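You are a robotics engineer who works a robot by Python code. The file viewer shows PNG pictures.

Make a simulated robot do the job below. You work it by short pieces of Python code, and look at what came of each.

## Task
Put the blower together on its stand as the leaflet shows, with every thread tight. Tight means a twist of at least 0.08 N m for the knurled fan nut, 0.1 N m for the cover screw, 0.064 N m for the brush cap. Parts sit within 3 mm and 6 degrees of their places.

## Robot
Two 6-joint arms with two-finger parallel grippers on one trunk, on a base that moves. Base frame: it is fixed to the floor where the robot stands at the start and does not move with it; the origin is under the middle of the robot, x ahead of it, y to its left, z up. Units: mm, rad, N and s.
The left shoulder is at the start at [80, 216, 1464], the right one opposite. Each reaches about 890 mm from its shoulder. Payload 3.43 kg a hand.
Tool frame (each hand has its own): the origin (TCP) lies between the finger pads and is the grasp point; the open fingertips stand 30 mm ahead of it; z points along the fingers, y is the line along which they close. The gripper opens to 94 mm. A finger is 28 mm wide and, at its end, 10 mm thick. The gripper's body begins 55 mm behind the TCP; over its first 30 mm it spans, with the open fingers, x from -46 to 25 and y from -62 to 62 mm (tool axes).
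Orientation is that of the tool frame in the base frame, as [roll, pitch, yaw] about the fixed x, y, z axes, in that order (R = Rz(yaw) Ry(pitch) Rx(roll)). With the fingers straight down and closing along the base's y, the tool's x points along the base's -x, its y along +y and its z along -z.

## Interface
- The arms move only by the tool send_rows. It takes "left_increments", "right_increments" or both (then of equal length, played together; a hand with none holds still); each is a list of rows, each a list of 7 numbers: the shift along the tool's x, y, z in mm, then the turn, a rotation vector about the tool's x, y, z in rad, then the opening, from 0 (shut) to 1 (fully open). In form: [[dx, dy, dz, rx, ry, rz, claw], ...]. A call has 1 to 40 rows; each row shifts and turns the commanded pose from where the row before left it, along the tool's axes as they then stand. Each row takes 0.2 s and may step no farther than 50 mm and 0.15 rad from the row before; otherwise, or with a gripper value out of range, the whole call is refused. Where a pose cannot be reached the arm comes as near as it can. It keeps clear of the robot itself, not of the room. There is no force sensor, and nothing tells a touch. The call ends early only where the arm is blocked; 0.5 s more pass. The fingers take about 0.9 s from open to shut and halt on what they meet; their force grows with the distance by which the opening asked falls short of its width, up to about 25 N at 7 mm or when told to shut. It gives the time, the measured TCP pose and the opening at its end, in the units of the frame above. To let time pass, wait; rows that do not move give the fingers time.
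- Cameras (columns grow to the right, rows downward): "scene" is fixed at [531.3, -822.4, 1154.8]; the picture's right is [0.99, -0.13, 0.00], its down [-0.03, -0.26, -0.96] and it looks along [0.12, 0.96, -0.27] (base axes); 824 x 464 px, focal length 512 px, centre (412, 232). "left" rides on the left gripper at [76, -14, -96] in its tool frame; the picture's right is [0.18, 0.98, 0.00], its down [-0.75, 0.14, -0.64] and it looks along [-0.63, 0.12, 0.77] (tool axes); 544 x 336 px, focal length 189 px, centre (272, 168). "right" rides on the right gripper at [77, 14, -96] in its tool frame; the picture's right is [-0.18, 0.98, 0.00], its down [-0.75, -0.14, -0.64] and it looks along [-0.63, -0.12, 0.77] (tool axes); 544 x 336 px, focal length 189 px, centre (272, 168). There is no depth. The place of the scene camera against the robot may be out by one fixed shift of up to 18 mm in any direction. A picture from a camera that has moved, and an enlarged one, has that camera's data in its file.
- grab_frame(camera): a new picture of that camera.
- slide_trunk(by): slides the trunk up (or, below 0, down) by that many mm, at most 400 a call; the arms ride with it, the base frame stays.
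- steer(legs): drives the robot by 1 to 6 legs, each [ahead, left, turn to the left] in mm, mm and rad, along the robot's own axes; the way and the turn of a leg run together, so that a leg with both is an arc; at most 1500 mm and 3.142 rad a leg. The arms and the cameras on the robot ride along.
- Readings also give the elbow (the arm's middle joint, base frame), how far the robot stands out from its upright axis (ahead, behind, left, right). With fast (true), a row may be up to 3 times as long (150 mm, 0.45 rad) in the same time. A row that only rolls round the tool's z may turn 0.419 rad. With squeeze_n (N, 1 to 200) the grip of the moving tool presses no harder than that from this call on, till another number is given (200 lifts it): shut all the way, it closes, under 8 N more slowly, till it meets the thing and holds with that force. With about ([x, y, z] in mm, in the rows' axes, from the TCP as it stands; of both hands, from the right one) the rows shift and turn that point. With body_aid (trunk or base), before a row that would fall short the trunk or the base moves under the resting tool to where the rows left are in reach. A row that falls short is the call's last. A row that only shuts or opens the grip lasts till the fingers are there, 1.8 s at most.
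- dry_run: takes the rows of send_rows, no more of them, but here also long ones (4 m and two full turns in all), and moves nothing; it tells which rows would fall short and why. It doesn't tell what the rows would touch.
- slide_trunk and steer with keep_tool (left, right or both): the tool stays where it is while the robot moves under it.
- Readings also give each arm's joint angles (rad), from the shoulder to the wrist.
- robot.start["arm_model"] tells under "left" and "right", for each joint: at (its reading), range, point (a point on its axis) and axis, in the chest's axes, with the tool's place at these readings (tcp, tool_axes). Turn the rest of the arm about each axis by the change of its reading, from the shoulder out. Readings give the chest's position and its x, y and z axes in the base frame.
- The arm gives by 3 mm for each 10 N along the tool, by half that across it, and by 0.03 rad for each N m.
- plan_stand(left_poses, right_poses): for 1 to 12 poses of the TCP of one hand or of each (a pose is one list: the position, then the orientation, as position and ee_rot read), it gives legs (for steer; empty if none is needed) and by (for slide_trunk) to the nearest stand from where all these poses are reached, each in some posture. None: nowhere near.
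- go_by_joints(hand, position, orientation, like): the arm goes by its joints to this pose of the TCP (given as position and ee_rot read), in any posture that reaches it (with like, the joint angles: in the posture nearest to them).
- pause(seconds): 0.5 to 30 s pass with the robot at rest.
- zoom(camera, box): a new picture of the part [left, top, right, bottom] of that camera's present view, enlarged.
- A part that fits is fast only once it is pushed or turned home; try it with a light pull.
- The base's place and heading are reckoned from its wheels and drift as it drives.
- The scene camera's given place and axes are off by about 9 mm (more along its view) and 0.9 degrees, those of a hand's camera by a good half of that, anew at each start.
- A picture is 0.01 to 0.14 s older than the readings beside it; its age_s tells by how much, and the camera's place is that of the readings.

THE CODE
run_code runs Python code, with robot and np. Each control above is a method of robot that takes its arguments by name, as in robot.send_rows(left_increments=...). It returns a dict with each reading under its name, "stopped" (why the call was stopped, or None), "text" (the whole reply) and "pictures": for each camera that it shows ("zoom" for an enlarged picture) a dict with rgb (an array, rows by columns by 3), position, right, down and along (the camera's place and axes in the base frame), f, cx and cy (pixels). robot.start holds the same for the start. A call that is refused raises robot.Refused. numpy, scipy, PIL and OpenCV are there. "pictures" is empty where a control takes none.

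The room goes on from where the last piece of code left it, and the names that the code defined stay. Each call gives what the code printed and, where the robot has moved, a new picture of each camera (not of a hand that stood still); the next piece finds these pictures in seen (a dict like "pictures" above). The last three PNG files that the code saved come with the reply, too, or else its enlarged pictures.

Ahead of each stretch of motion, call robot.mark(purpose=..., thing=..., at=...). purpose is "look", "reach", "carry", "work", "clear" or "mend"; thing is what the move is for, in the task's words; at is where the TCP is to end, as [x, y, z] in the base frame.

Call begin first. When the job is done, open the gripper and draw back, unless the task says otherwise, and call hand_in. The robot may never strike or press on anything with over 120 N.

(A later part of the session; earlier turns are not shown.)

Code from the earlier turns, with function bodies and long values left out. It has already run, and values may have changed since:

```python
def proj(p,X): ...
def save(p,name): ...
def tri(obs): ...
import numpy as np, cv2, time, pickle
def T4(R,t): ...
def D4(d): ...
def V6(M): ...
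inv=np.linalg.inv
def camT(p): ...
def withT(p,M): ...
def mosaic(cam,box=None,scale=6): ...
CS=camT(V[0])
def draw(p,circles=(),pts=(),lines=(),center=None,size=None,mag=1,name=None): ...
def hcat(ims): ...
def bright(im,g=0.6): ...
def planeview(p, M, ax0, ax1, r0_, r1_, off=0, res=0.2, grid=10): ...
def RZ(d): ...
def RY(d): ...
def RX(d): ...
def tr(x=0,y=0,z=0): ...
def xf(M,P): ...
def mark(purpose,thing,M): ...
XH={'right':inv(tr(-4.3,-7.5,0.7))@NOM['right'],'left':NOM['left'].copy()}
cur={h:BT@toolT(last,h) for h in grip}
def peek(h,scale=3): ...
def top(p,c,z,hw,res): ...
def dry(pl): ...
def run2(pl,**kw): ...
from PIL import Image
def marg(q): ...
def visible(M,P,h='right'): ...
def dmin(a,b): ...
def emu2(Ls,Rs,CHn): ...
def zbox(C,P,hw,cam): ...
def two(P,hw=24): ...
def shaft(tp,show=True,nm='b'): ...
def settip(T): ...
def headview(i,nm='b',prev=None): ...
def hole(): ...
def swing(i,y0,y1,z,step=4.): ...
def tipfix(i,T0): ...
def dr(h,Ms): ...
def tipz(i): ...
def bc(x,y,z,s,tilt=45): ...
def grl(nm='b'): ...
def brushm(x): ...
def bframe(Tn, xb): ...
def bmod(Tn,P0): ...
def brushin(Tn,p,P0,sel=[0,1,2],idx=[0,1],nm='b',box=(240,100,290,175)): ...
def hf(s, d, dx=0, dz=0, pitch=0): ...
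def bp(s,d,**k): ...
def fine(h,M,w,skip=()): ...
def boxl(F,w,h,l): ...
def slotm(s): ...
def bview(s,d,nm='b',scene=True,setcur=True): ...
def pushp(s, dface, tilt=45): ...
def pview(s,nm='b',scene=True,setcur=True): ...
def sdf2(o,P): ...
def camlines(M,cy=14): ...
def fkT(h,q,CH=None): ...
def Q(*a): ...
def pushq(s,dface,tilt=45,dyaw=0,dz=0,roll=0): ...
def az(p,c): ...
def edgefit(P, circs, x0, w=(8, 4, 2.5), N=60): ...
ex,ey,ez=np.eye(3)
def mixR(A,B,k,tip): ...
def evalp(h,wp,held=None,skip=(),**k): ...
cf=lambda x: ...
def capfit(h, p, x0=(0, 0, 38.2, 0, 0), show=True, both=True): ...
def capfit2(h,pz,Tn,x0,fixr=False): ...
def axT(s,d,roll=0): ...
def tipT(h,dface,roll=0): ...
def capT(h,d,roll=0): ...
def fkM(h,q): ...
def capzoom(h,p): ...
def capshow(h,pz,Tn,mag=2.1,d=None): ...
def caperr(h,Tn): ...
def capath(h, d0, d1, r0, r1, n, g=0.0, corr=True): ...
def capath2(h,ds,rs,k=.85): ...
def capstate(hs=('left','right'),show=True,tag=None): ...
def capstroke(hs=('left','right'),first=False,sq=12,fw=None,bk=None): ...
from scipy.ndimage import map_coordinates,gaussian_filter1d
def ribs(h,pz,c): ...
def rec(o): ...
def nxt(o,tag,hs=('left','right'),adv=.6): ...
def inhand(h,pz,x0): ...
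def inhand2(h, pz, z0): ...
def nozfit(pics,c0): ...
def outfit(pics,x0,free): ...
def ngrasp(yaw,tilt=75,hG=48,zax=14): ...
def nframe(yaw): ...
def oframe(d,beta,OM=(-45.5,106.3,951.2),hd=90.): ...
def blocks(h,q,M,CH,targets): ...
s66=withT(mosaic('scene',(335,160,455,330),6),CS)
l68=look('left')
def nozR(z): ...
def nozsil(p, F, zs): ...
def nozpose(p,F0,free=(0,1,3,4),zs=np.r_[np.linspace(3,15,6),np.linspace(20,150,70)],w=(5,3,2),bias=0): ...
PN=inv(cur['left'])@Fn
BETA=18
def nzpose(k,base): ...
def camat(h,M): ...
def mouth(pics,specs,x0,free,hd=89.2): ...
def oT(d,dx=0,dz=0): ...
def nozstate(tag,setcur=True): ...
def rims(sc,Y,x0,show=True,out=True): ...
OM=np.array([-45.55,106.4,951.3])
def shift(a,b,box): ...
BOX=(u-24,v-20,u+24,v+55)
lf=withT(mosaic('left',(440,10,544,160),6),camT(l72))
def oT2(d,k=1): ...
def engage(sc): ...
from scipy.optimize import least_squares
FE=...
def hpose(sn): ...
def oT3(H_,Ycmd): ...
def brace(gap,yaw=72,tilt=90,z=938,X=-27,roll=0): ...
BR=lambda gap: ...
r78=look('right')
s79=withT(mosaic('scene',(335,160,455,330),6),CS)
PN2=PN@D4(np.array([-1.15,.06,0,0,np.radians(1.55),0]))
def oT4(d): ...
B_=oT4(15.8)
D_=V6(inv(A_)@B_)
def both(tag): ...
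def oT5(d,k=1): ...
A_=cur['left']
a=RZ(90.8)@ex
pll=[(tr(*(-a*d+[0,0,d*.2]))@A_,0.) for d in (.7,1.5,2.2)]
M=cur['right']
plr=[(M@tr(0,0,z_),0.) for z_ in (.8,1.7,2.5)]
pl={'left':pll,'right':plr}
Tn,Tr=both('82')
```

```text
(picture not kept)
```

```python
def tshift(pa,pb,P,hw=14,sr=14):
    # picture position in pb of the patch round P in pa
    ua=proj(pa,np.array(P,float));ub=proj(pb,np.array(P,float))
    A=cv2.getRectSubPix(pa['rgb'].astype(np.float32).mean(2),(2*hw+1,2*hw+1),tuple(map(float,ua-.5)));B=cv2.getRectSubPix(pb['rgb'].astype(np.float32).mean(2),(2*(hw+sr)+1,2*(hw+sr)+1),tuple(map(float,ub-.5)))
    r=cv2.matchTemplate(B,A,cv2.TM_CCOEFF_NORMED);y,x=np.unravel_index(r.argmax(),r.shape);f=lambda m,c,p:0.5*(m-p)/(m-2*c+p)
    return ub+[x-sr+f(*r[y,x-1:x+2]),y-sr+f(*r[y-1:y+2,x])],float(r.max())
def hpose2(rb,sb,ra=None,sa=None):
    ra=ra or r78;sa=sa or s78;O=[]
    for P_,hw in (((-1.4,-75.7,991),22),((-3,-84,950),25),((-25,-15,999),16),((25,15,999),16),((-65.5,39.2,991),10),((66,37.4,991),10),((92,-6,895),16),((-1,-54,842),30)):
        try:
            uv,c=tshift(ra,rb,P_,hw);O.append((rb,P_,uv,c))
        except Exception as e: pass
    for P_,hw in (((-65.5,39.2,991),20),((-68,31,974),22)):
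        uv,c=tshift(sa,sb,P_,hw);O.append((sb,P_,uv,c))
    O=[o_ for o_ in O if o_[3]>.85]
    Tm=lambda x: tr(0,0,800)@D4(np.r_[x[:3],np.radians(x[3:])])@tr(0,0,-800)
    f=lambda x: np.r_[np.concatenate([proj(p_,xf(Tm(x),np.array(P_,float)))-uv for p_,P_,uv,c in O])/.3,x[:3]/1.]
    r=least_squares(f,np.zeros(6),loss='soft_l1');H_=Tm(r.x)
    print(len(O),'housing',r.x.round(2),'res',(r.fun[:-3]*.3).round(1),'groove moved',(xf(H_,OM-[0,19,0])-OM+[0,19,0]).round(2));return H_
H80=hpose2(r80,s80);H81=hpose2(r81,s81);H82=hpose2(r82,s82)
# relaxed pose (78) against the pose before the nozzle (66), from the scene
for nm,P_,hw in (FE[0],FE[3]):
    u,v=proj(s66,np.array(P_,float)).astype(int);print(nm,shift(s66,s79,(u-hw[0],max(16,v-hw[1]),u+hw[0],v+hw[1])))
for nm,p_,H_ in (('78',l78,np.eye(4)),('80',l80,H80),('81',l81,H81),('82',l82,H82)):
    Tn=camT(p_)@inv(XH['left']);print(nm,(xf(inv(H_)@Tn@PN,np.zeros(3))-OM).round(2))
```

```text
10 housing [ 0.27 -0.41 -0.03  0.    0.08  0.55] res [-0.6 -0.3  0.5  0.6  0.5  0.1 -1.1  0.5 -0.1  0.3  0.   0.1  0.2 -0.2 -0.2 -0.2  0.5 -0.3  0.  -0.3] groove moved [-0.36 -0.84  0.03]
10 housing [ 0.32 -0.55  0.35 -0.22  0.26  0.55] res [-0.1 -0.1  0.9  1.  -0.3 -0.1 -0.4  0.1  2.5 -1.3  1.3  1.6 -0.  -0.1  0.3 -0.2 -0.3 -0.  -0.4 -0.1] groove moved [ 0.17 -0.41  0.23]
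10 housing [ 0.42 -0.54  0.44 -0.29  0.32  0.51] res [-0.1 -0.1  1.5  0.5 -0.8  0.  -1.   0.5  4.5 -1.5  1.7  1.5  0.1 -0.2  0.2 -0.2 -0.2 -0.1 -0.3 -0.2] groove moved [ 0.48 -0.17  0.25]
lug1 (array([0.2 , 0.25]), 0.961)
grille (array([0.07, 0.03]), 0.949)
78 [ -1.31 -15.49  -0.73]
80 [ -1.54 -16.62  -1.07]
81 [ -0.93 -20.8   -1.71]
82 [ -1.   -22.99  -1.78]
at 557 s; pictures: none, as the robot has not moved
```

```python
Xc=np.array([231.,158.4,906.])
u,v=proj(l82,Xc)/3;print(u,v)
lf2=withT(mosaic('left',(450,0,544,140),6),camT(l82))
u,v=proj(r82,Xc)/3;print(u,v)
rf2=withT(mosaic('right',(int(u-35),max(0,int(v-50)),int(u+35),int(v+25)),6),camT(r82))
u,v=proj(s79,Xc);print(u/6+335,v/6+160)
sf2=withT(mosaic('scene',(435,165,490,210),6),CS)
save(hcat([cv2.resize(sf2['rgb'],None,fx=3,fy=3,interpolation=cv2.INTER_CUBIC),cv2.resize(rf2['rgb'],None,fx=2,fy=2,interpolation=cv2.INTER_CUBIC)]),'b')
save(hcat([lf2['rgb'],cv2.resize(l70['rgb'][60:440,1300:1600],None,fx=2.2,fy=2.2,interpolation=cv2.INTER_CUBIC)]),'c')
```

```text
487.747733763144 92.36530467871232
352.4492876128102 54.043455002338135
468.27559318905253 193.39768076942974
at 557 s; pictures: b.png, c.png
```

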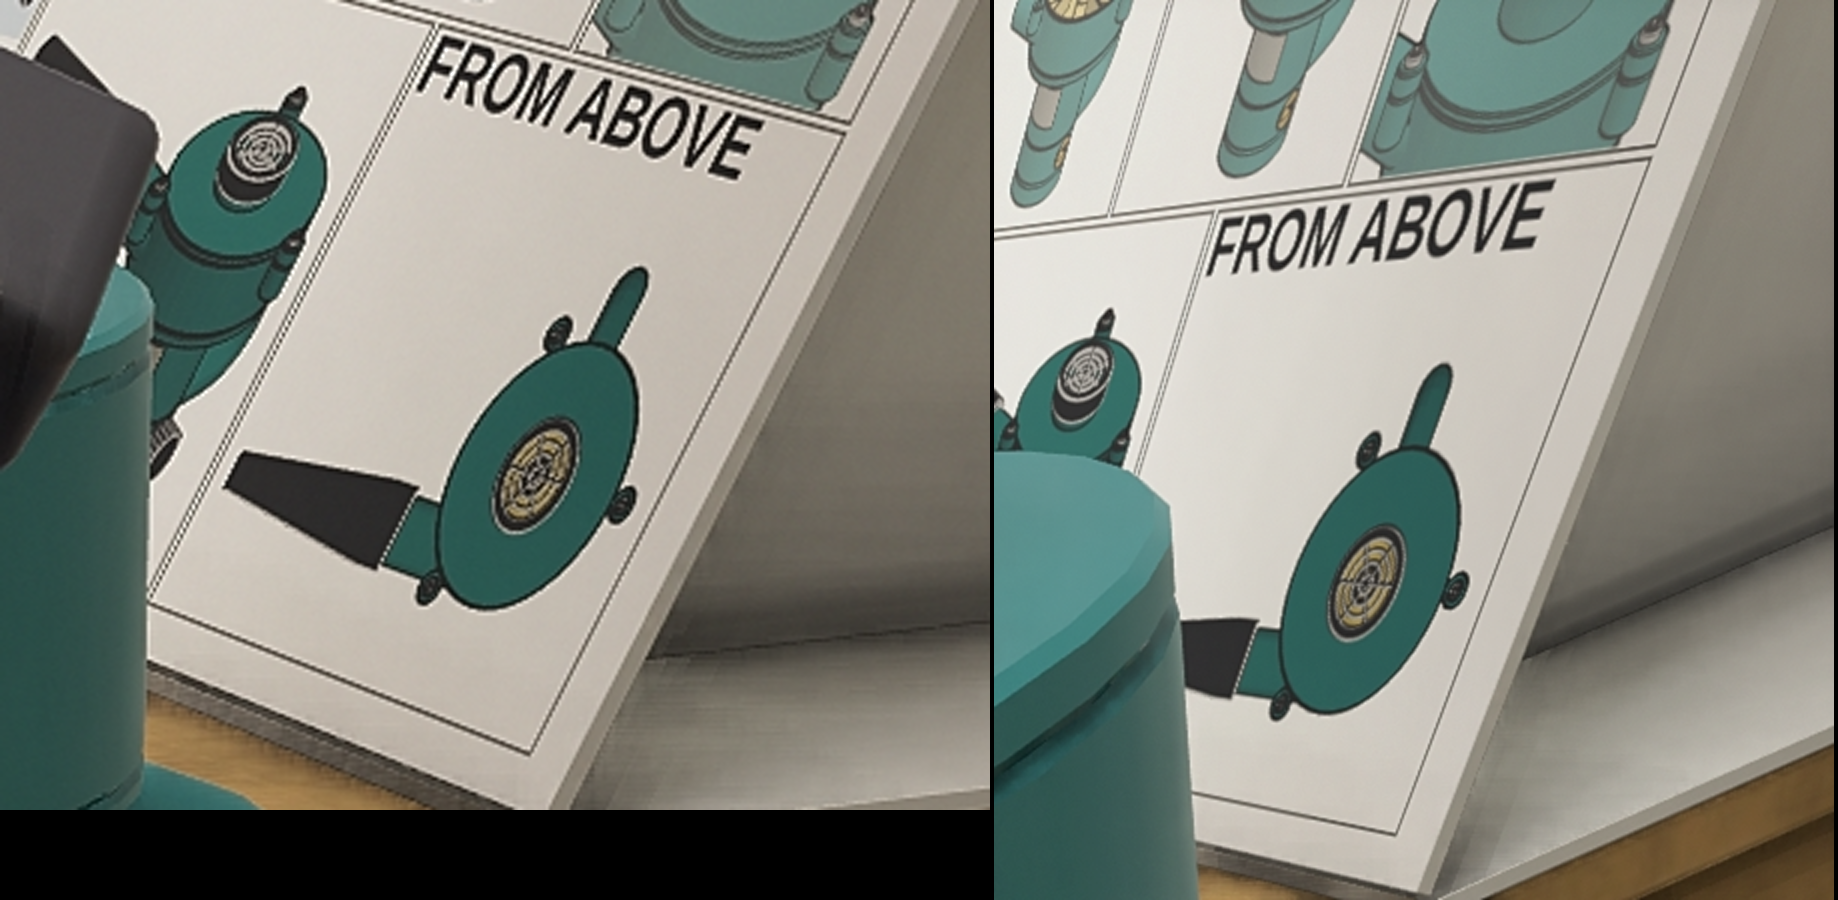

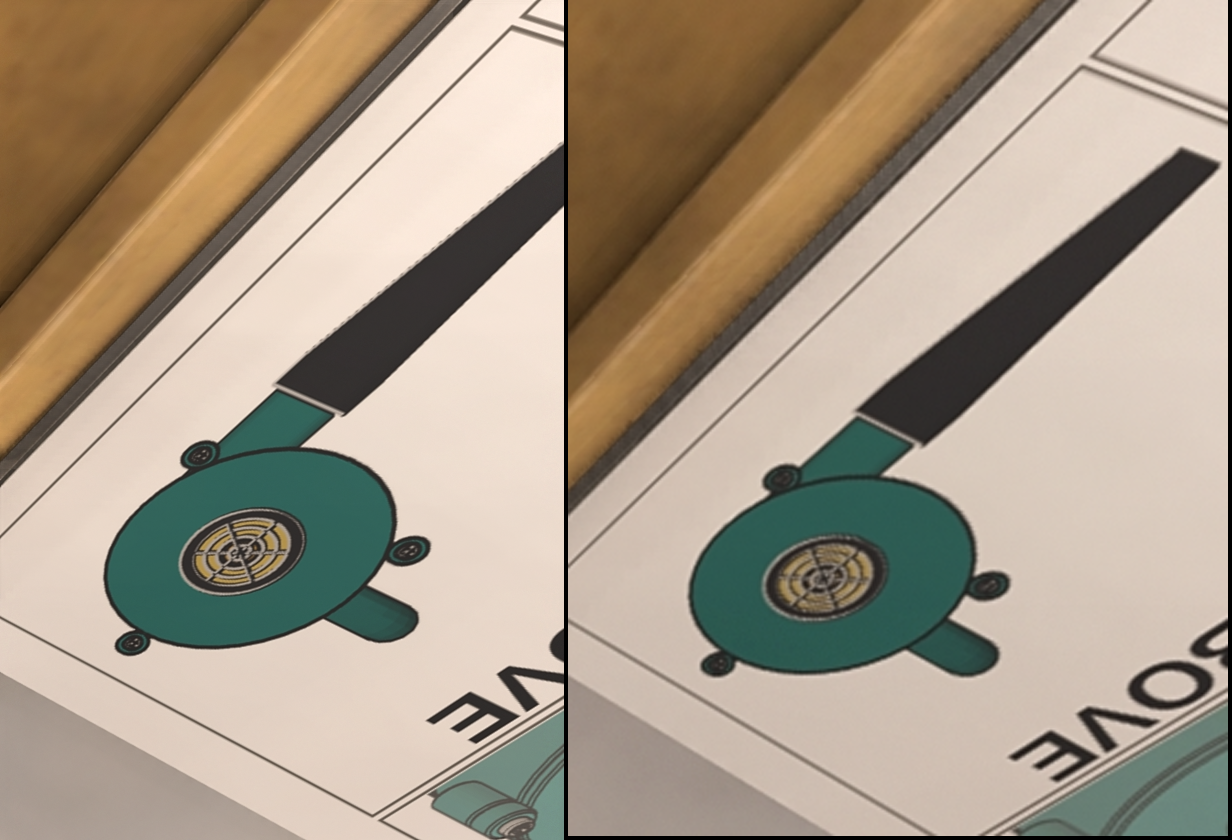

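```python
BLc,e1_=tri([(sf2,np.array([150,600])/3),(lf2,(514,28)),(l70,(1300+(1085-568)/2.2,60+66/2.2))])
TRc,e2_=tri([(sf2,np.array([846,132])/3),(lf2,(374,814)),(rf2,np.array([657,157])/2)])
BRc,e3_=tri([(sf2,np.array([530,753])/3),(rf2,np.array([403,833])/2),(lf,(19,516))])
print(BLc,TRc,BRc,e1_,e2_,e3_)
uy=(BLc-BRc);Wd=np.linalg.norm(uy);uy/=Wd;ux=TRc-BRc;print('angle',np.degrees(np.arccos(ux@uy/np.linalg.norm(ux))));ux-=ux@uy*uy;Ht=np.linalg.norm(ux);ux/=Ht
Lf=T4(np.column_stack([ux,uy,np.cross(ux,uy)]),BRc);print(Wd,Ht)
ims=[planeview(p_,Lf,1,0,(Wd+2,-2),(Ht*.8,5),res=.05,grid=0) for p_ in (lf2,l70)]
save(np.vstack([im[300:1150] for im in ims]),'b');LI=ims;print(ims[0].shape)
```

```text
[207.084 233.177 882.043] [250.14  133.816 956.808] [206.604 133.447 882.064] [0.137 0.086 0.128] [0.163 0.275 0.114] [0.077 0.102 0.029]
angle 89.62708150252644
99.73105192592658 86.4975174572351
(1284, 2075, 3)
at 557 s; pictures: none, as the robot has not moved
```

```python
Image.fromarray(np.vstack([im[250:1200] for im in LI])).resize((1660,1520)).save('leaf.png')
```

```text
at 557 s; pictures: leaf.png
```

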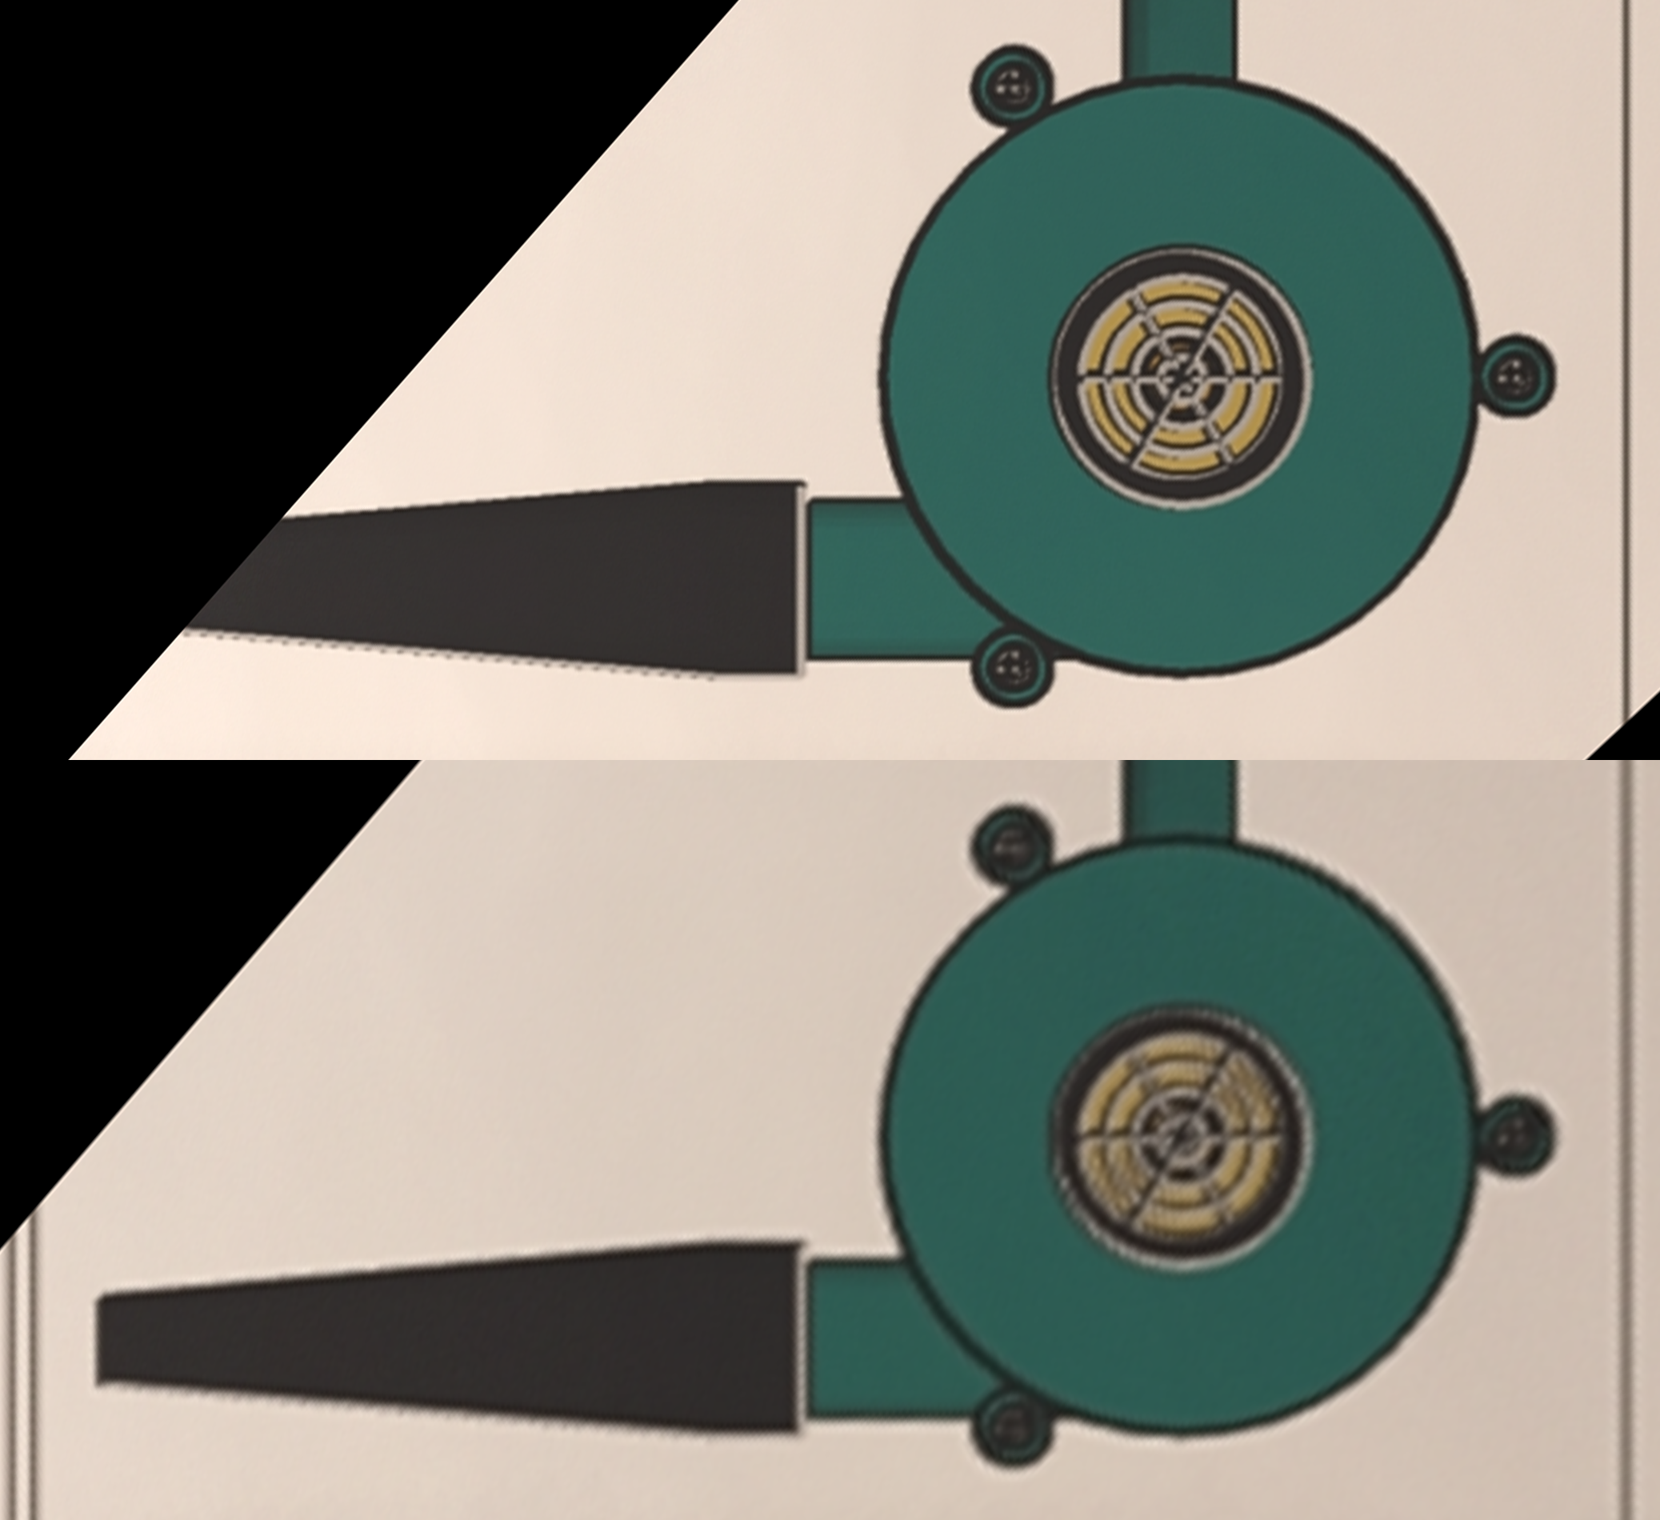

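```python
def nozR(z): return np.interp(z,[0,20.3,160.2],[22,22,10])
def nozsil(p,F,zs):
    c=xf(inv(F),p['position']);rho=np.hypot(*c[:2]);th=np.arctan2(c[1],c[0]);o=[]
    for sg in (-1,1):
        R=nozR(zs);k=np.where(zs>20.3,-12/139.9,0);Rc=R+k*(c[2]-zs);a=th+sg*np.arccos(Rc/rho)
        o.append(proj(p,xf(F,np.stack([R*np.cos(a),R*np.sin(a),zs],1))))
    return o
ims=[]
for nm,p_ in (('68',l68),('70',l70),('71',l71),('78',l78),('82',l82)):
    Tn=camT(p_)@inv(XH['left']);print(nm,end=' ');Ff=nozpose(p_,Tn@PN,zs=np.linspace(50,150,70))
    # unwrap the near side about the kink, on the fitted pose
    a=np.radians(np.arange(110,260,.4));z=np.arange(40,8,-.1);A,Z=np.meshgrid(a,z);R=nozR(Z)
    uv=(proj(p_,xf(Ff,np.stack([R*np.cos(A),R*np.sin(A),Z],-1).reshape(-1,3)))-.5).reshape(A.shape+(2,)).astype(np.float32)
    im=cv2.remap(p_['rgb'],uv[...,0],uv[...,1],cv2.INTER_CUBIC).astype(np.float32).mean(2);im=im-cv2.GaussianBlur(im,(0,0),14)
    im=np.dstack([(128+im*40).clip(0,255).astype(np.uint8)]*3)
    for zz in (15,20,25,30): im[int((40-zz)*10),::8]=(255,0,0)
    ims.append(im)
save(hcat(ims),'b')
```

```text
68 nozzle offset [ 1.36 -0.35 -0.22 -0.59] n 105 med 0.09
70 nozzle offset [ 0.7  -0.23 -0.17 -0.17] n 101 med 0.1
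71 nozzle offset [ 0.57 -0.22 -0.16 -0.03] n 102 med 0.09
78 nozzle offset [-0.31 -0.16 -0.12  1.33] n 96 med 0.09
82 nozzle offset [-1.17 -0.16 -0.14  2.78] n 99 med 0.07
at 557 s; pictures: b.png
```

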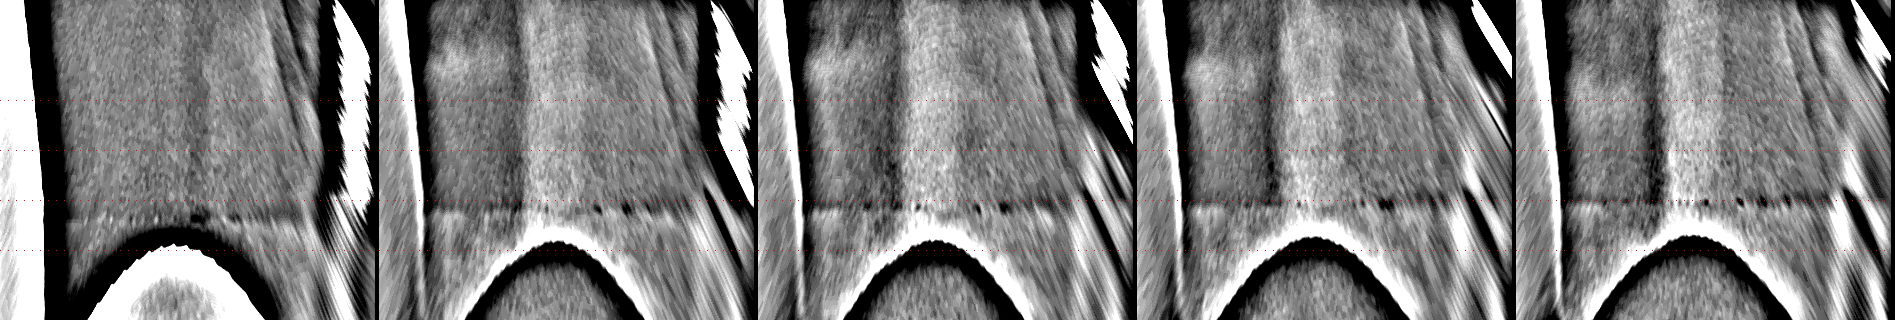

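```python
rz2=withT(mosaic('right',(170,20,350,160),6),camT(r82))
ims=[top(rz2,c,z,hw,res) for c,z,hw,res in (((0,0),999.2,36,.12),((-1.4,-75.7),992,12,.04))]
ims=[im.copy() for im in ims]
for im in ims: n=im.shape[0];im[n//2,::4]=(255,0,255);im[::4,n//2]=(255,0,255)
def hcf(x):
    a=az(rz2,[0,0,970]);return [(0,[x[0],x[1],x[2]],x[3],ex,ey,a-70,a+5)]
save(hcat([bright(im,.6) for im in ims]),'b')
save(bright(draw(rz2,circles=[([0,.5,976.6],68.4,ez),([0,.5,999.2],29.4,ez),([-1.4,-75.7,987.3],8.9,ez),([-65.55,39.2,987.3],8.9,ez),([66.1,37.4,987.3],8.9,ez)],mag=1.6),.6),'c')
```

```text
at 557 s; pictures: b.png, c.png
```

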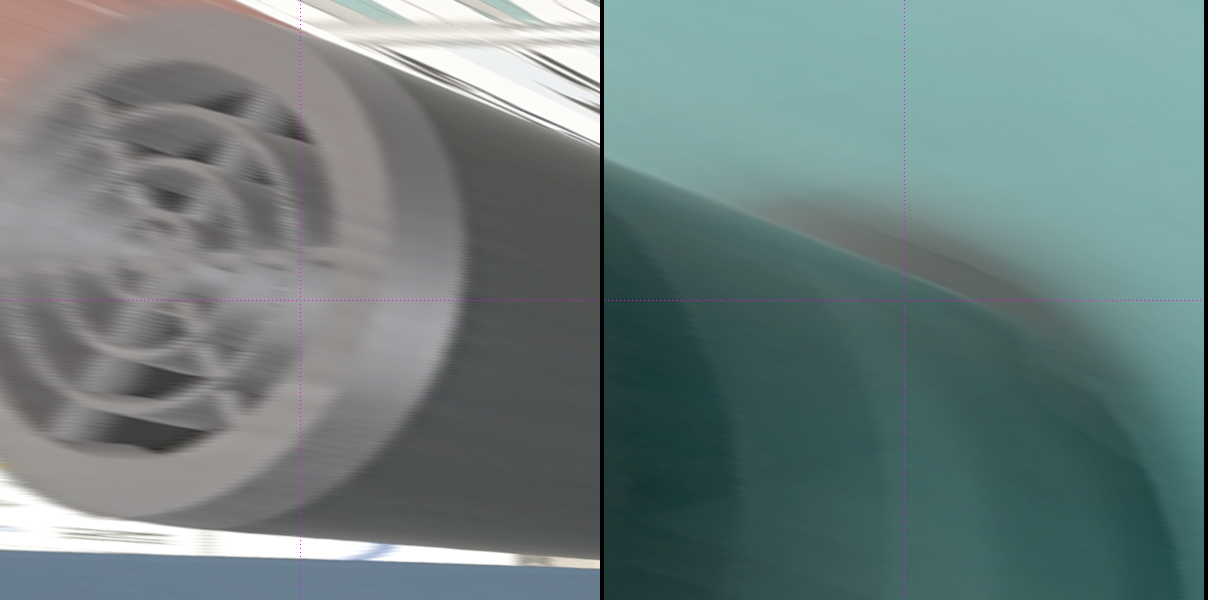

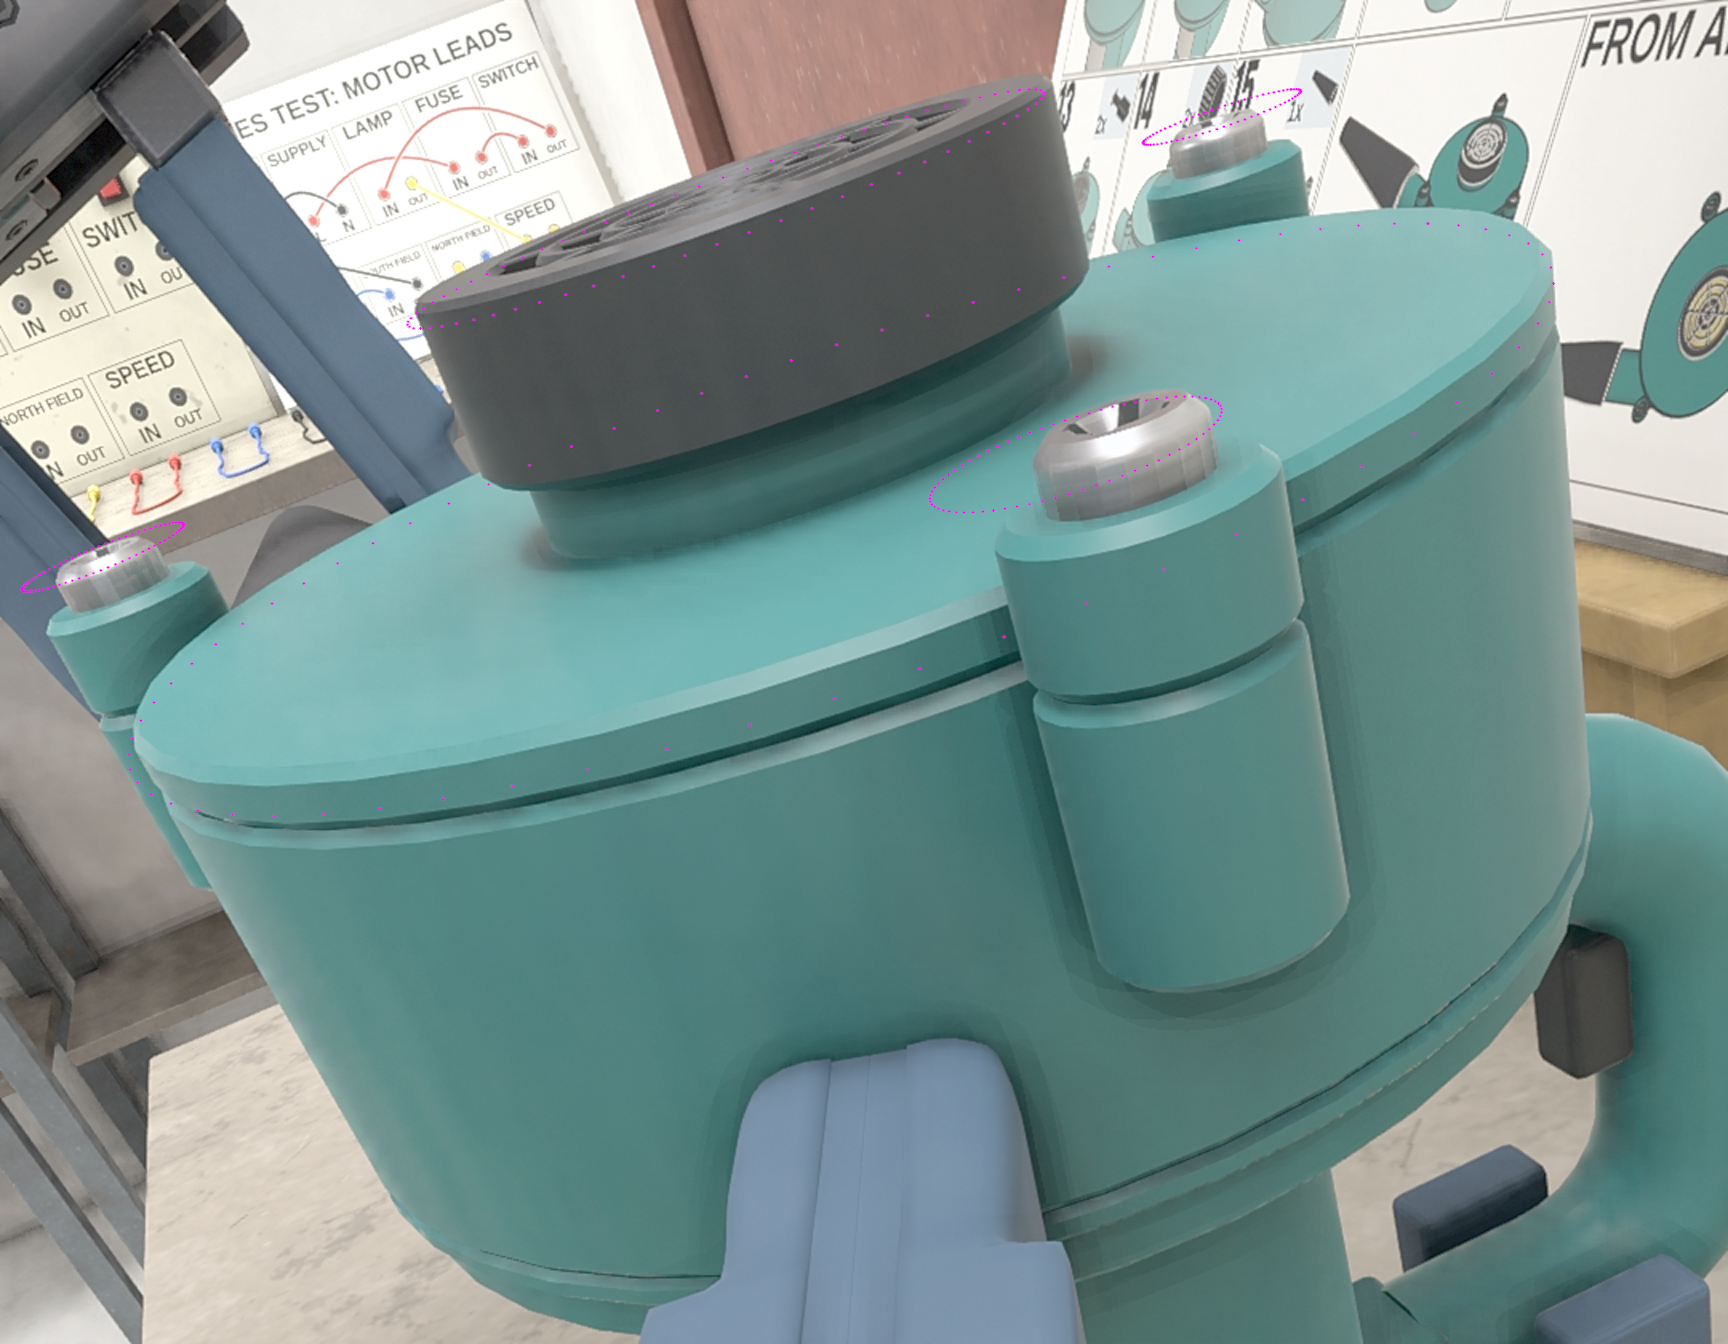

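```python
def lugfit(p_,c0,z0,R=8.9):
    a=az(p_,[*c0,z0])
    return a
LUG=np.array([[-65.82,38,0],[0,-76,0],[65.82,38,0]])
def Hx(x): return T4(RZ(x[3])@RX(x[4])@RY(x[5]),[x[0],x[1],951.2+x[2]])@tr(0,0,-951.2)
sz=withT(mosaic('scene',(345,165,445,215),6),CS)
def cylmodel(x):
    H_=Hx(x);L=[]
    for p_,items in ((rz2,[(LUG[0],8.9,974.5,980,(-1,1)),(LUG[1],8.9,974.5,980,(-1,1)),(LUG[1],8.9,952,971,(-1,1)),(LUG[2],8.9,977,980.5,(-1,1)),(np.zeros(3),68.4,932,955,(-1,1)),(np.zeros(3),29.4,988,998,(-1,1))]),(sz,[(LUG[0],8.9,974.5,980,(-1,1)),(np.zeros(3),68.4,925,945,(-1,)),(np.zeros(3),29.4,988,998,(-1,1))])):
        c=xf(inv(H_),p_['position'])
        for C,R,z0,z1,sides in items:
            d=c[:2]-C[:2];th=np.arctan2(d[1],d[0]);al=np.arccos(R/np.linalg.norm(d))
            for sg in sides:
                q=C[:2]+R*np.array([np.cos(th+sg*al),np.sin(th+sg*al)]);L.append((p_,xf(H_,np.array([[*q,z0],[*q,z1]]))))
    return L
x0=np.array([1.4,.4,.3,1.3,-.1,.35])
def showl(x):
    ims=[]
    for P_,mg in ((rz2,1.2),(sz,2)):
        ims.append(bright(draw(P_,lines=[tuple(l) for p_,l in cylmodel(x) if p_ is P_],mag=mg),.6))
    save(ims[0],'b');save(ims[1],'c')
showl(x0)
```

```text
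at 557 s; pictures: b.png, c.png
```

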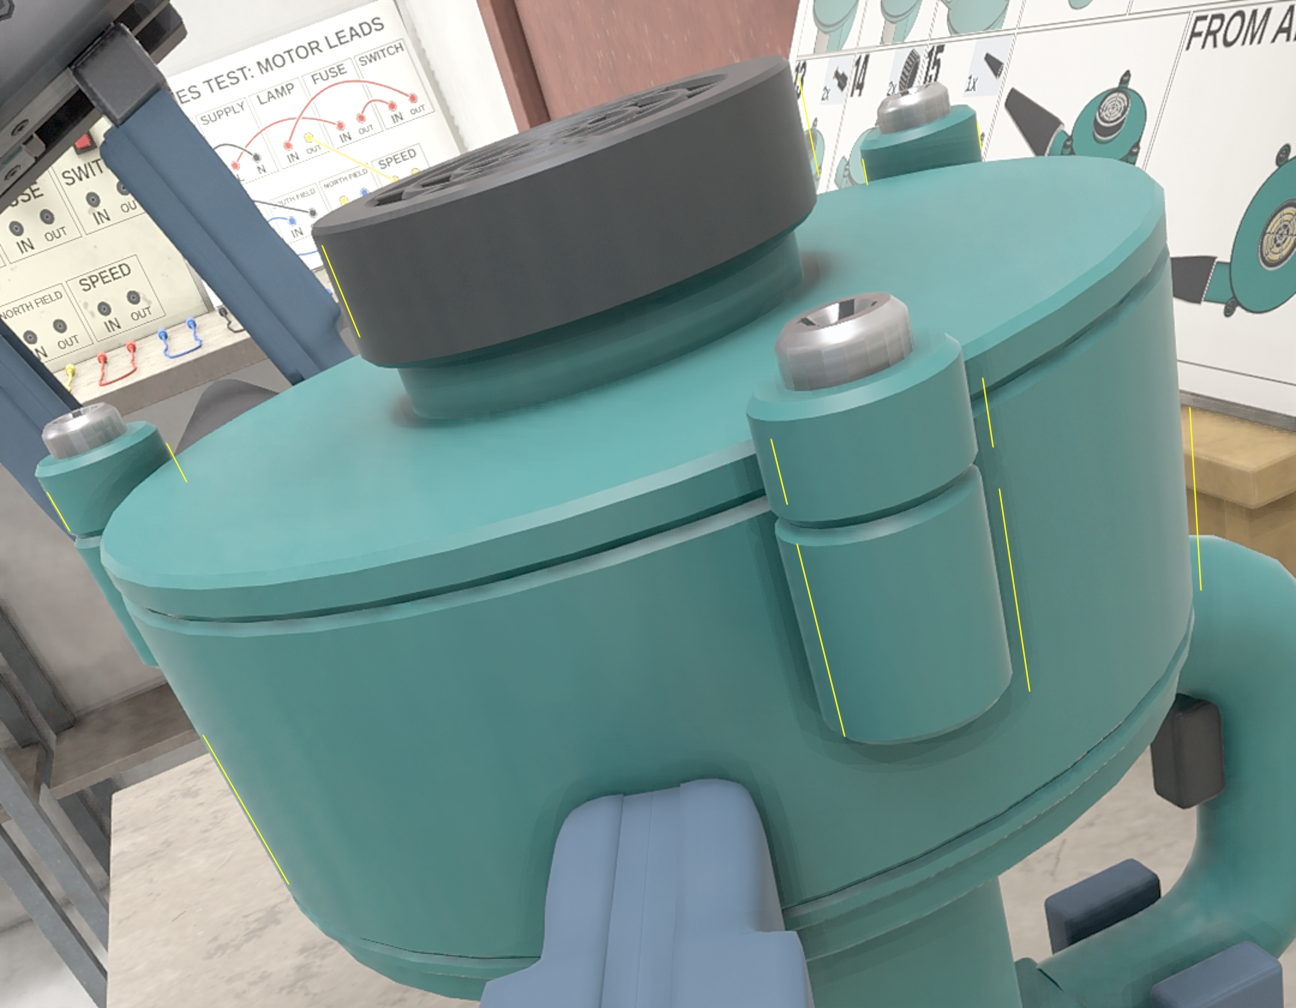

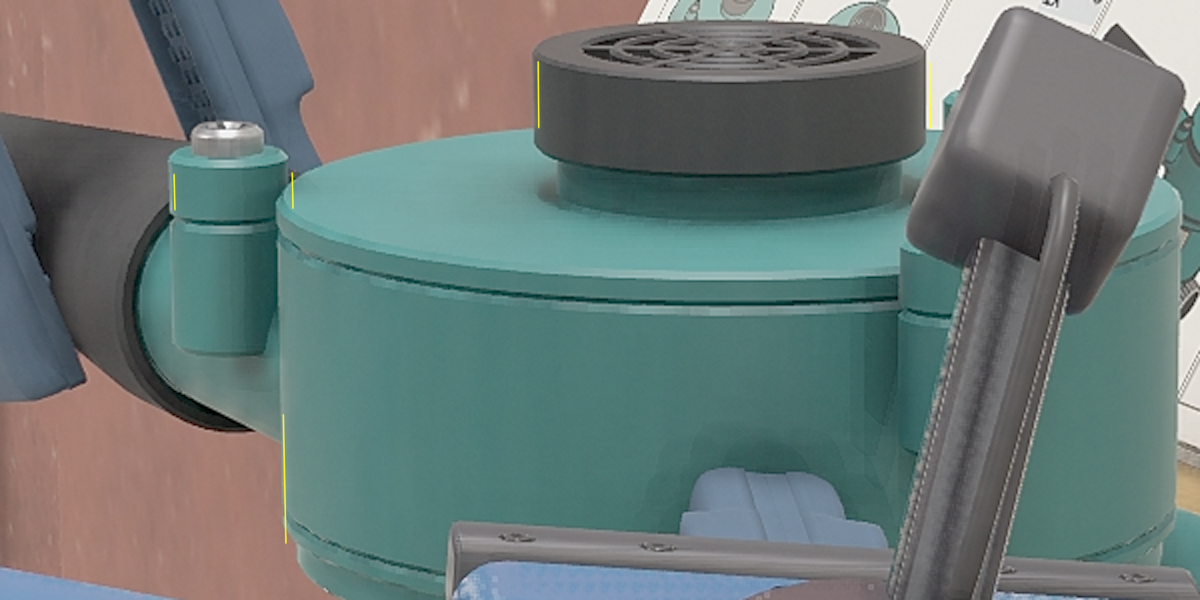

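```python
def cylmodel(x):
    H_=Hx([x[0],x[1],.3,x[2],-.1,.35]);L=[];Rl,Rh,Rg=x[3:6]
    for p_,items in ((rz2,[(LUG[0],Rl,975.5,980,(-1,)),(LUG[0],Rl,979,981,(1,)),(LUG[1],Rl,974.5,980,(-1,1)),(LUG[2],Rl,978.5,980.5,(-1,1)),(np.zeros(3),Rh,932,955,(-1,1)),(np.zeros(3),Rg,990,998,(-1,1))]),(sz,[(LUG[0],Rl,974.5,980,(-1,)),(np.zeros(3),Rg,990,998,(-1,1))])):
        c=xf(inv(H_),p_['position'])
        for C,R,z0,z1,sides in items:
            d=c[:2]-C[:2];th=np.arctan2(d[1],d[0]);al=np.arccos(R/np.linalg.norm(d))
            for sg in sides:
                q=C[:2]+R*np.array([np.cos(th+sg*al),np.sin(th+sg*al)]);L.append((p_,xf(H_,np.array([[*q,z0],[*q,z1]]))))
    return L
GG={id(p_):cv2.GaussianBlur(p_['rgb'].astype(np.float32),(0,0),.8) for p_ in (rz2,sz)}
x=np.array([.5,.5,.7,8.9,68.2,29.4])
for ww in (6,4,2.5):
    E=[]
    for p_,l in cylmodel(x):
        U=proj(p_,np.linspace(l[0],l[1],10));t=U[-1]-U[0];t/=np.linalg.norm(t);n=np.array([t[1],-t[0]]);s=np.arange(-ww,ww+.01,.1);S=U[:,None]+s[None,:,None]*n
        I=np.stack([map_coordinates(GG[id(p_)][...,k],[S[...,1]-.5,S[...,0]-.5],order=3).mean(0) for k in range(3)]);g=np.linalg.norm(np.gradient(I,axis=1),axis=0)
        E.append((U.mean(0)+s[g.argmax()]*n,n))
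    f=lambda x:np.r_[[(proj(p_,np.linspace(l[0],l[1],10)).mean(0)-e)@n for (p_,l),(e,n) in zip(cylmodel(x),E)],(x[3:]-[8.9,68.2,29.4])/.3*.3]
    r=least_squares(f,x,loss='soft_l1',f_scale=.4);x=r.x
print(x.round(2),r.fun.round(1),(np.sqrt(np.diag(np.linalg.inv(r.jac.T@r.jac)))*.4).round(2))
HN=Hx([x[0],x[1],.3,x[2],-.1,.35]);Tn=camT(l82)@inv(XH['left'])
print('rim in housing frame (rigid)',xf(inv(HN)@Tn@PN,np.zeros(3)).round(2),'with pivot and slip',xf(inv(HN)@Tn@PN,np.array([-1.9,0,.4])).round(2))
showl(x)
```

```text
[ 0.68  0.54  0.75  8.98 68.1  29.39] [ 0.3 -0.2 -0.2  0.3  0.3 -0.3 -0.2 -0.2  0.2  0.2 -0.4  0.1  0.   0.1 -0.1 -0. ] [0.04 0.14 0.03 0.03 0.07 0.04]
rim in housing frame (rigid) [-45.64  83.28 949.36] with pivot and slip [-46.24  83.61 951.18]
at 557 s; pictures: b.png, c.png
```

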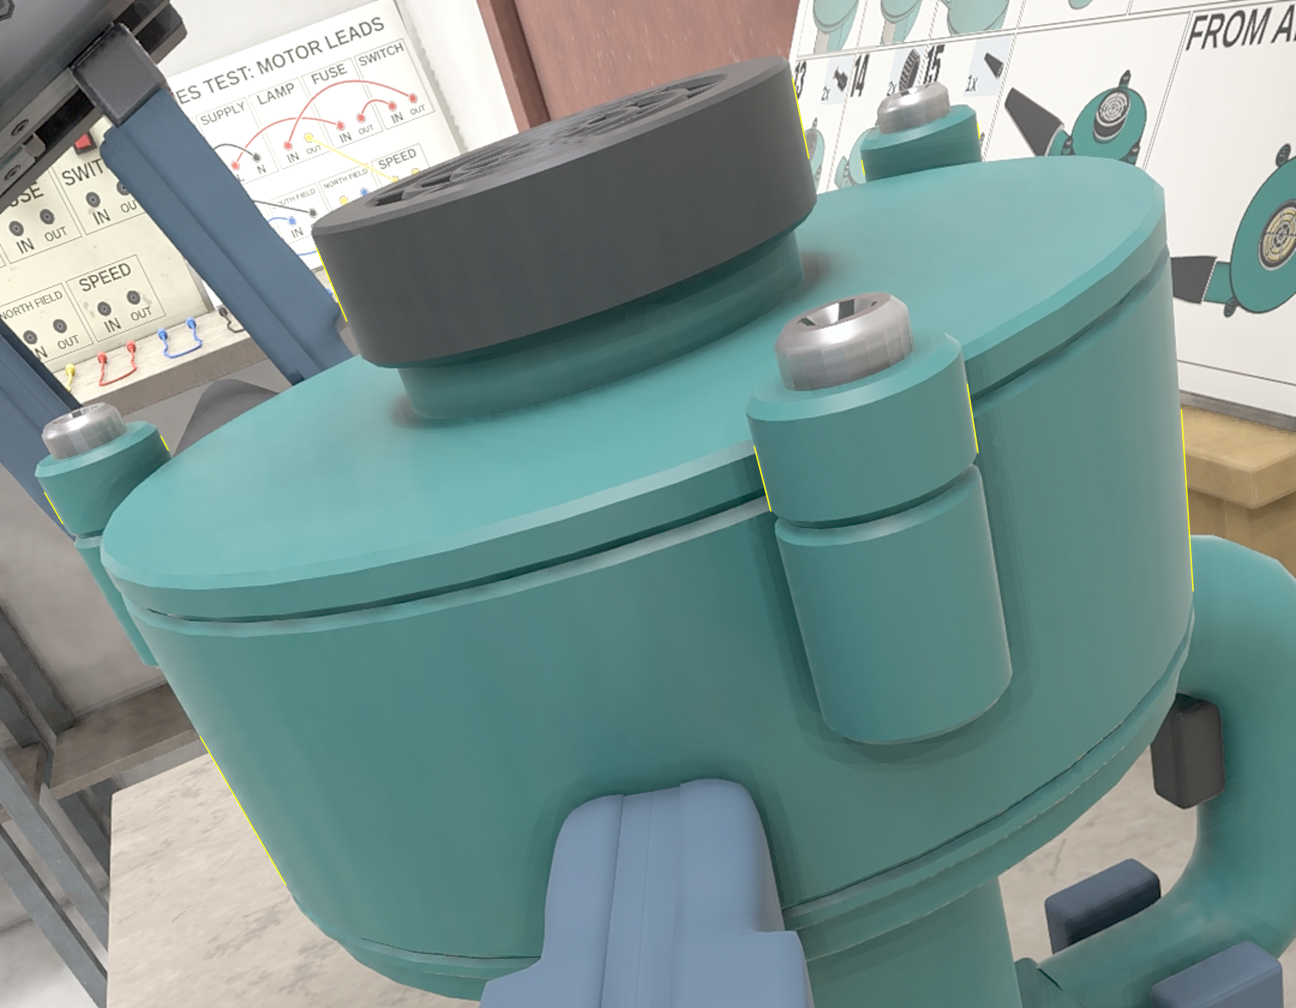

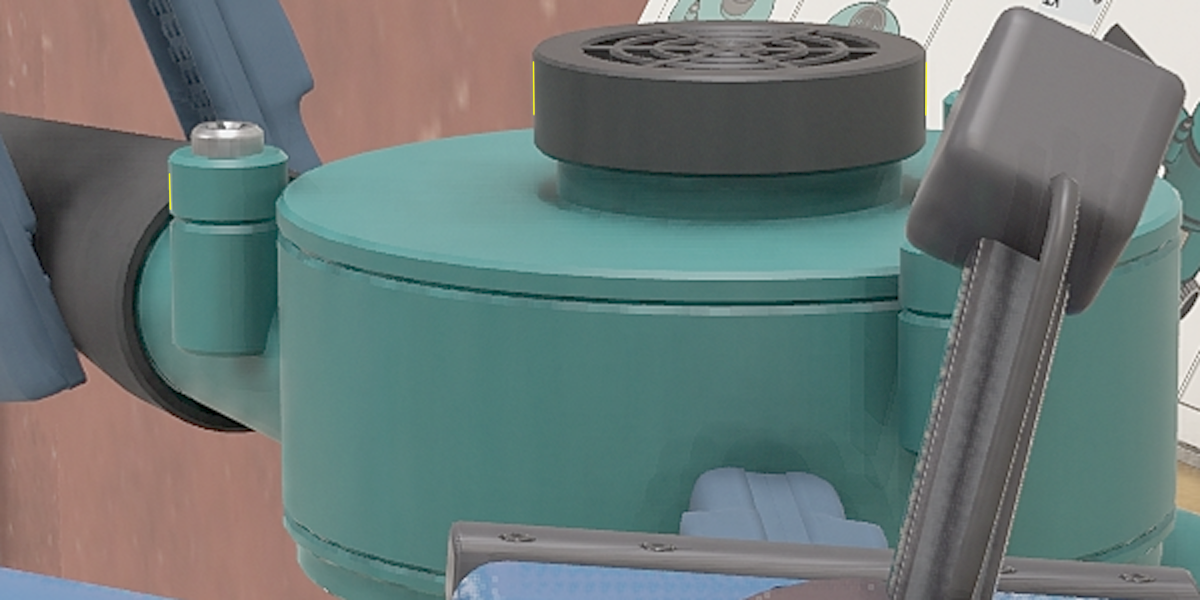

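```python
Tn=camT(l82)@inv(XH['left']);A_=cur['left'];D_=V6(inv(A_)@Tn);D_[3:]=0;D_[1]=0;print(D_)
pll=[(A_@D4(D_*k),0.) for k in (.25,.55,.85,1.05)]
M=cur['right'];plr=[(M@tr(0,0,-z_),0.) for z_ in (2.5,5.5,9,12,14)]
pl={'left':pll,'right':plr}
if dry(pl): run2(pl)
def housing(x0):
    global rz2,sz
    p_,Tr=peek('right');u,v=proj(p_,np.array([0,0,965.]))/3
    rz2=withT(mosaic('right',(int(u-88),max(0,int(v-62)),int(u+88),int(v+75)),6),camT(p_));sz=withT(mosaic('scene',(345,165,445,215),6),CS)
    GG={id(p_):cv2.GaussianBlur(p_['rgb'].astype(np.float32),(0,0),.8) for p_ in (rz2,sz)};x=np.array(x0,float)
    for ww in (8,6,4,2.5):
        E=[]
        for p_,l in cylmodel(x):
            U=proj(p_,np.linspace(l[0],l[1],10));t=U[-1]-U[0];t/=np.linalg.norm(t);n=np.array([t[1],-t[0]]);s=np.arange(-ww,ww+.01,.1);S=U[:,None]+s[None,:,None]*n
            I=np.stack([map_coordinates(GG[id(p_)][...,k],[S[...,1]-.5,S[...,0]-.5],order=3).mean(0) for k in range(3)]);g=np.linalg.norm(np.gradient(I,axis=1),axis=0)
            E.append((U.mean(0)+s[g.argmax()]*n,n))
        f=lambda x:np.r_[[(proj(p_,np.linspace(l[0],l[1],10)).mean(0)-e)@n for (p_,l),(e,n) in zip(cylmodel(x),E)],(x[3:]-[8.98,68.1,29.39])*5]
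        r=least_squares(f,x,loss='soft_l1',f_scale=.4);x=r.x
    print('housing',x.round(2),r.fun.round(1));return x,Hx([x[0],x[1],.1,x[2],0,.2])
F,sc,Tn=nozstate('83',setcur=False);print(engage(sc))
xh,HN=housing([.2,.2,.4,8.98,68.1,29.39])
print('rim in housing frame (rigid)',xf(inv(HN)@Tn@PN,np.zeros(3)).round(2))
```

```text
[ 3.479  0.    -0.976  0.     0.     0.   ]
t 558.3 left read p=[-51.62 134.37 964.91] zaxis=[ 0.306 -0.227 -0.924] yaw=-89.62 w 39.8
t 558.3 right read p=[-37.51 -93.64 936.47] zaxis=[0.345 0.939 0.001] yaw=-110.18 w 0.1
loc n 915 med 0.043 sd [0.01 0.01 0.01]
left seen p=[-51.3  134.46 964.92] zaxis=[ 0.306 -0.226 -0.925] yaw=-89.68 diff(tool) [ 0.08 -0.4   0.2 ] [-0.004 -0.003  0.01 ]
nozzle offset [ 0.27 -0.24 -0.03  1.71] n 91 med 0.09
rigid rim - mouth [ -0.73 -23.19  -1.03] heading 90.75 elev 1.47
fitted rim - mouth [ -0.41 -23.21  -1.21] heading 90.24 elev -0.16
w 39.8
[ 42  42  42  44  43  44  44  43  43  42  42  42  44  43  37  39  41  40  14  19  19  21  17   8  15  18  66  64  67  73  74  83  88  91  94  98 102 104 105
 100 124 104  99  96]
loc n 910 med 0.041 sd [0.01 0.01 0.01]
right seen p=[-37.69 -94.26 936.29] zaxis=[0.345 0.938 0.002] yaw=-110.20 diff(tool) [-0.14 -0.07 -0.78] [-0.     0.001  0.002]
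housing [-0.67 -0.23  0.06  8.99 68.05 29.41] [ 0.4 -0.5 -0.3  0.3  0.2 -0.2  1.2  0.2 -0.6 -0.  -0.4  0.4 -0.2  0.  -0.3  0.1]
rim in housing frame (rigid) [-45.52  83.48 950.01]
at 558 s; pictures: scene, right, b.png, a.png
```

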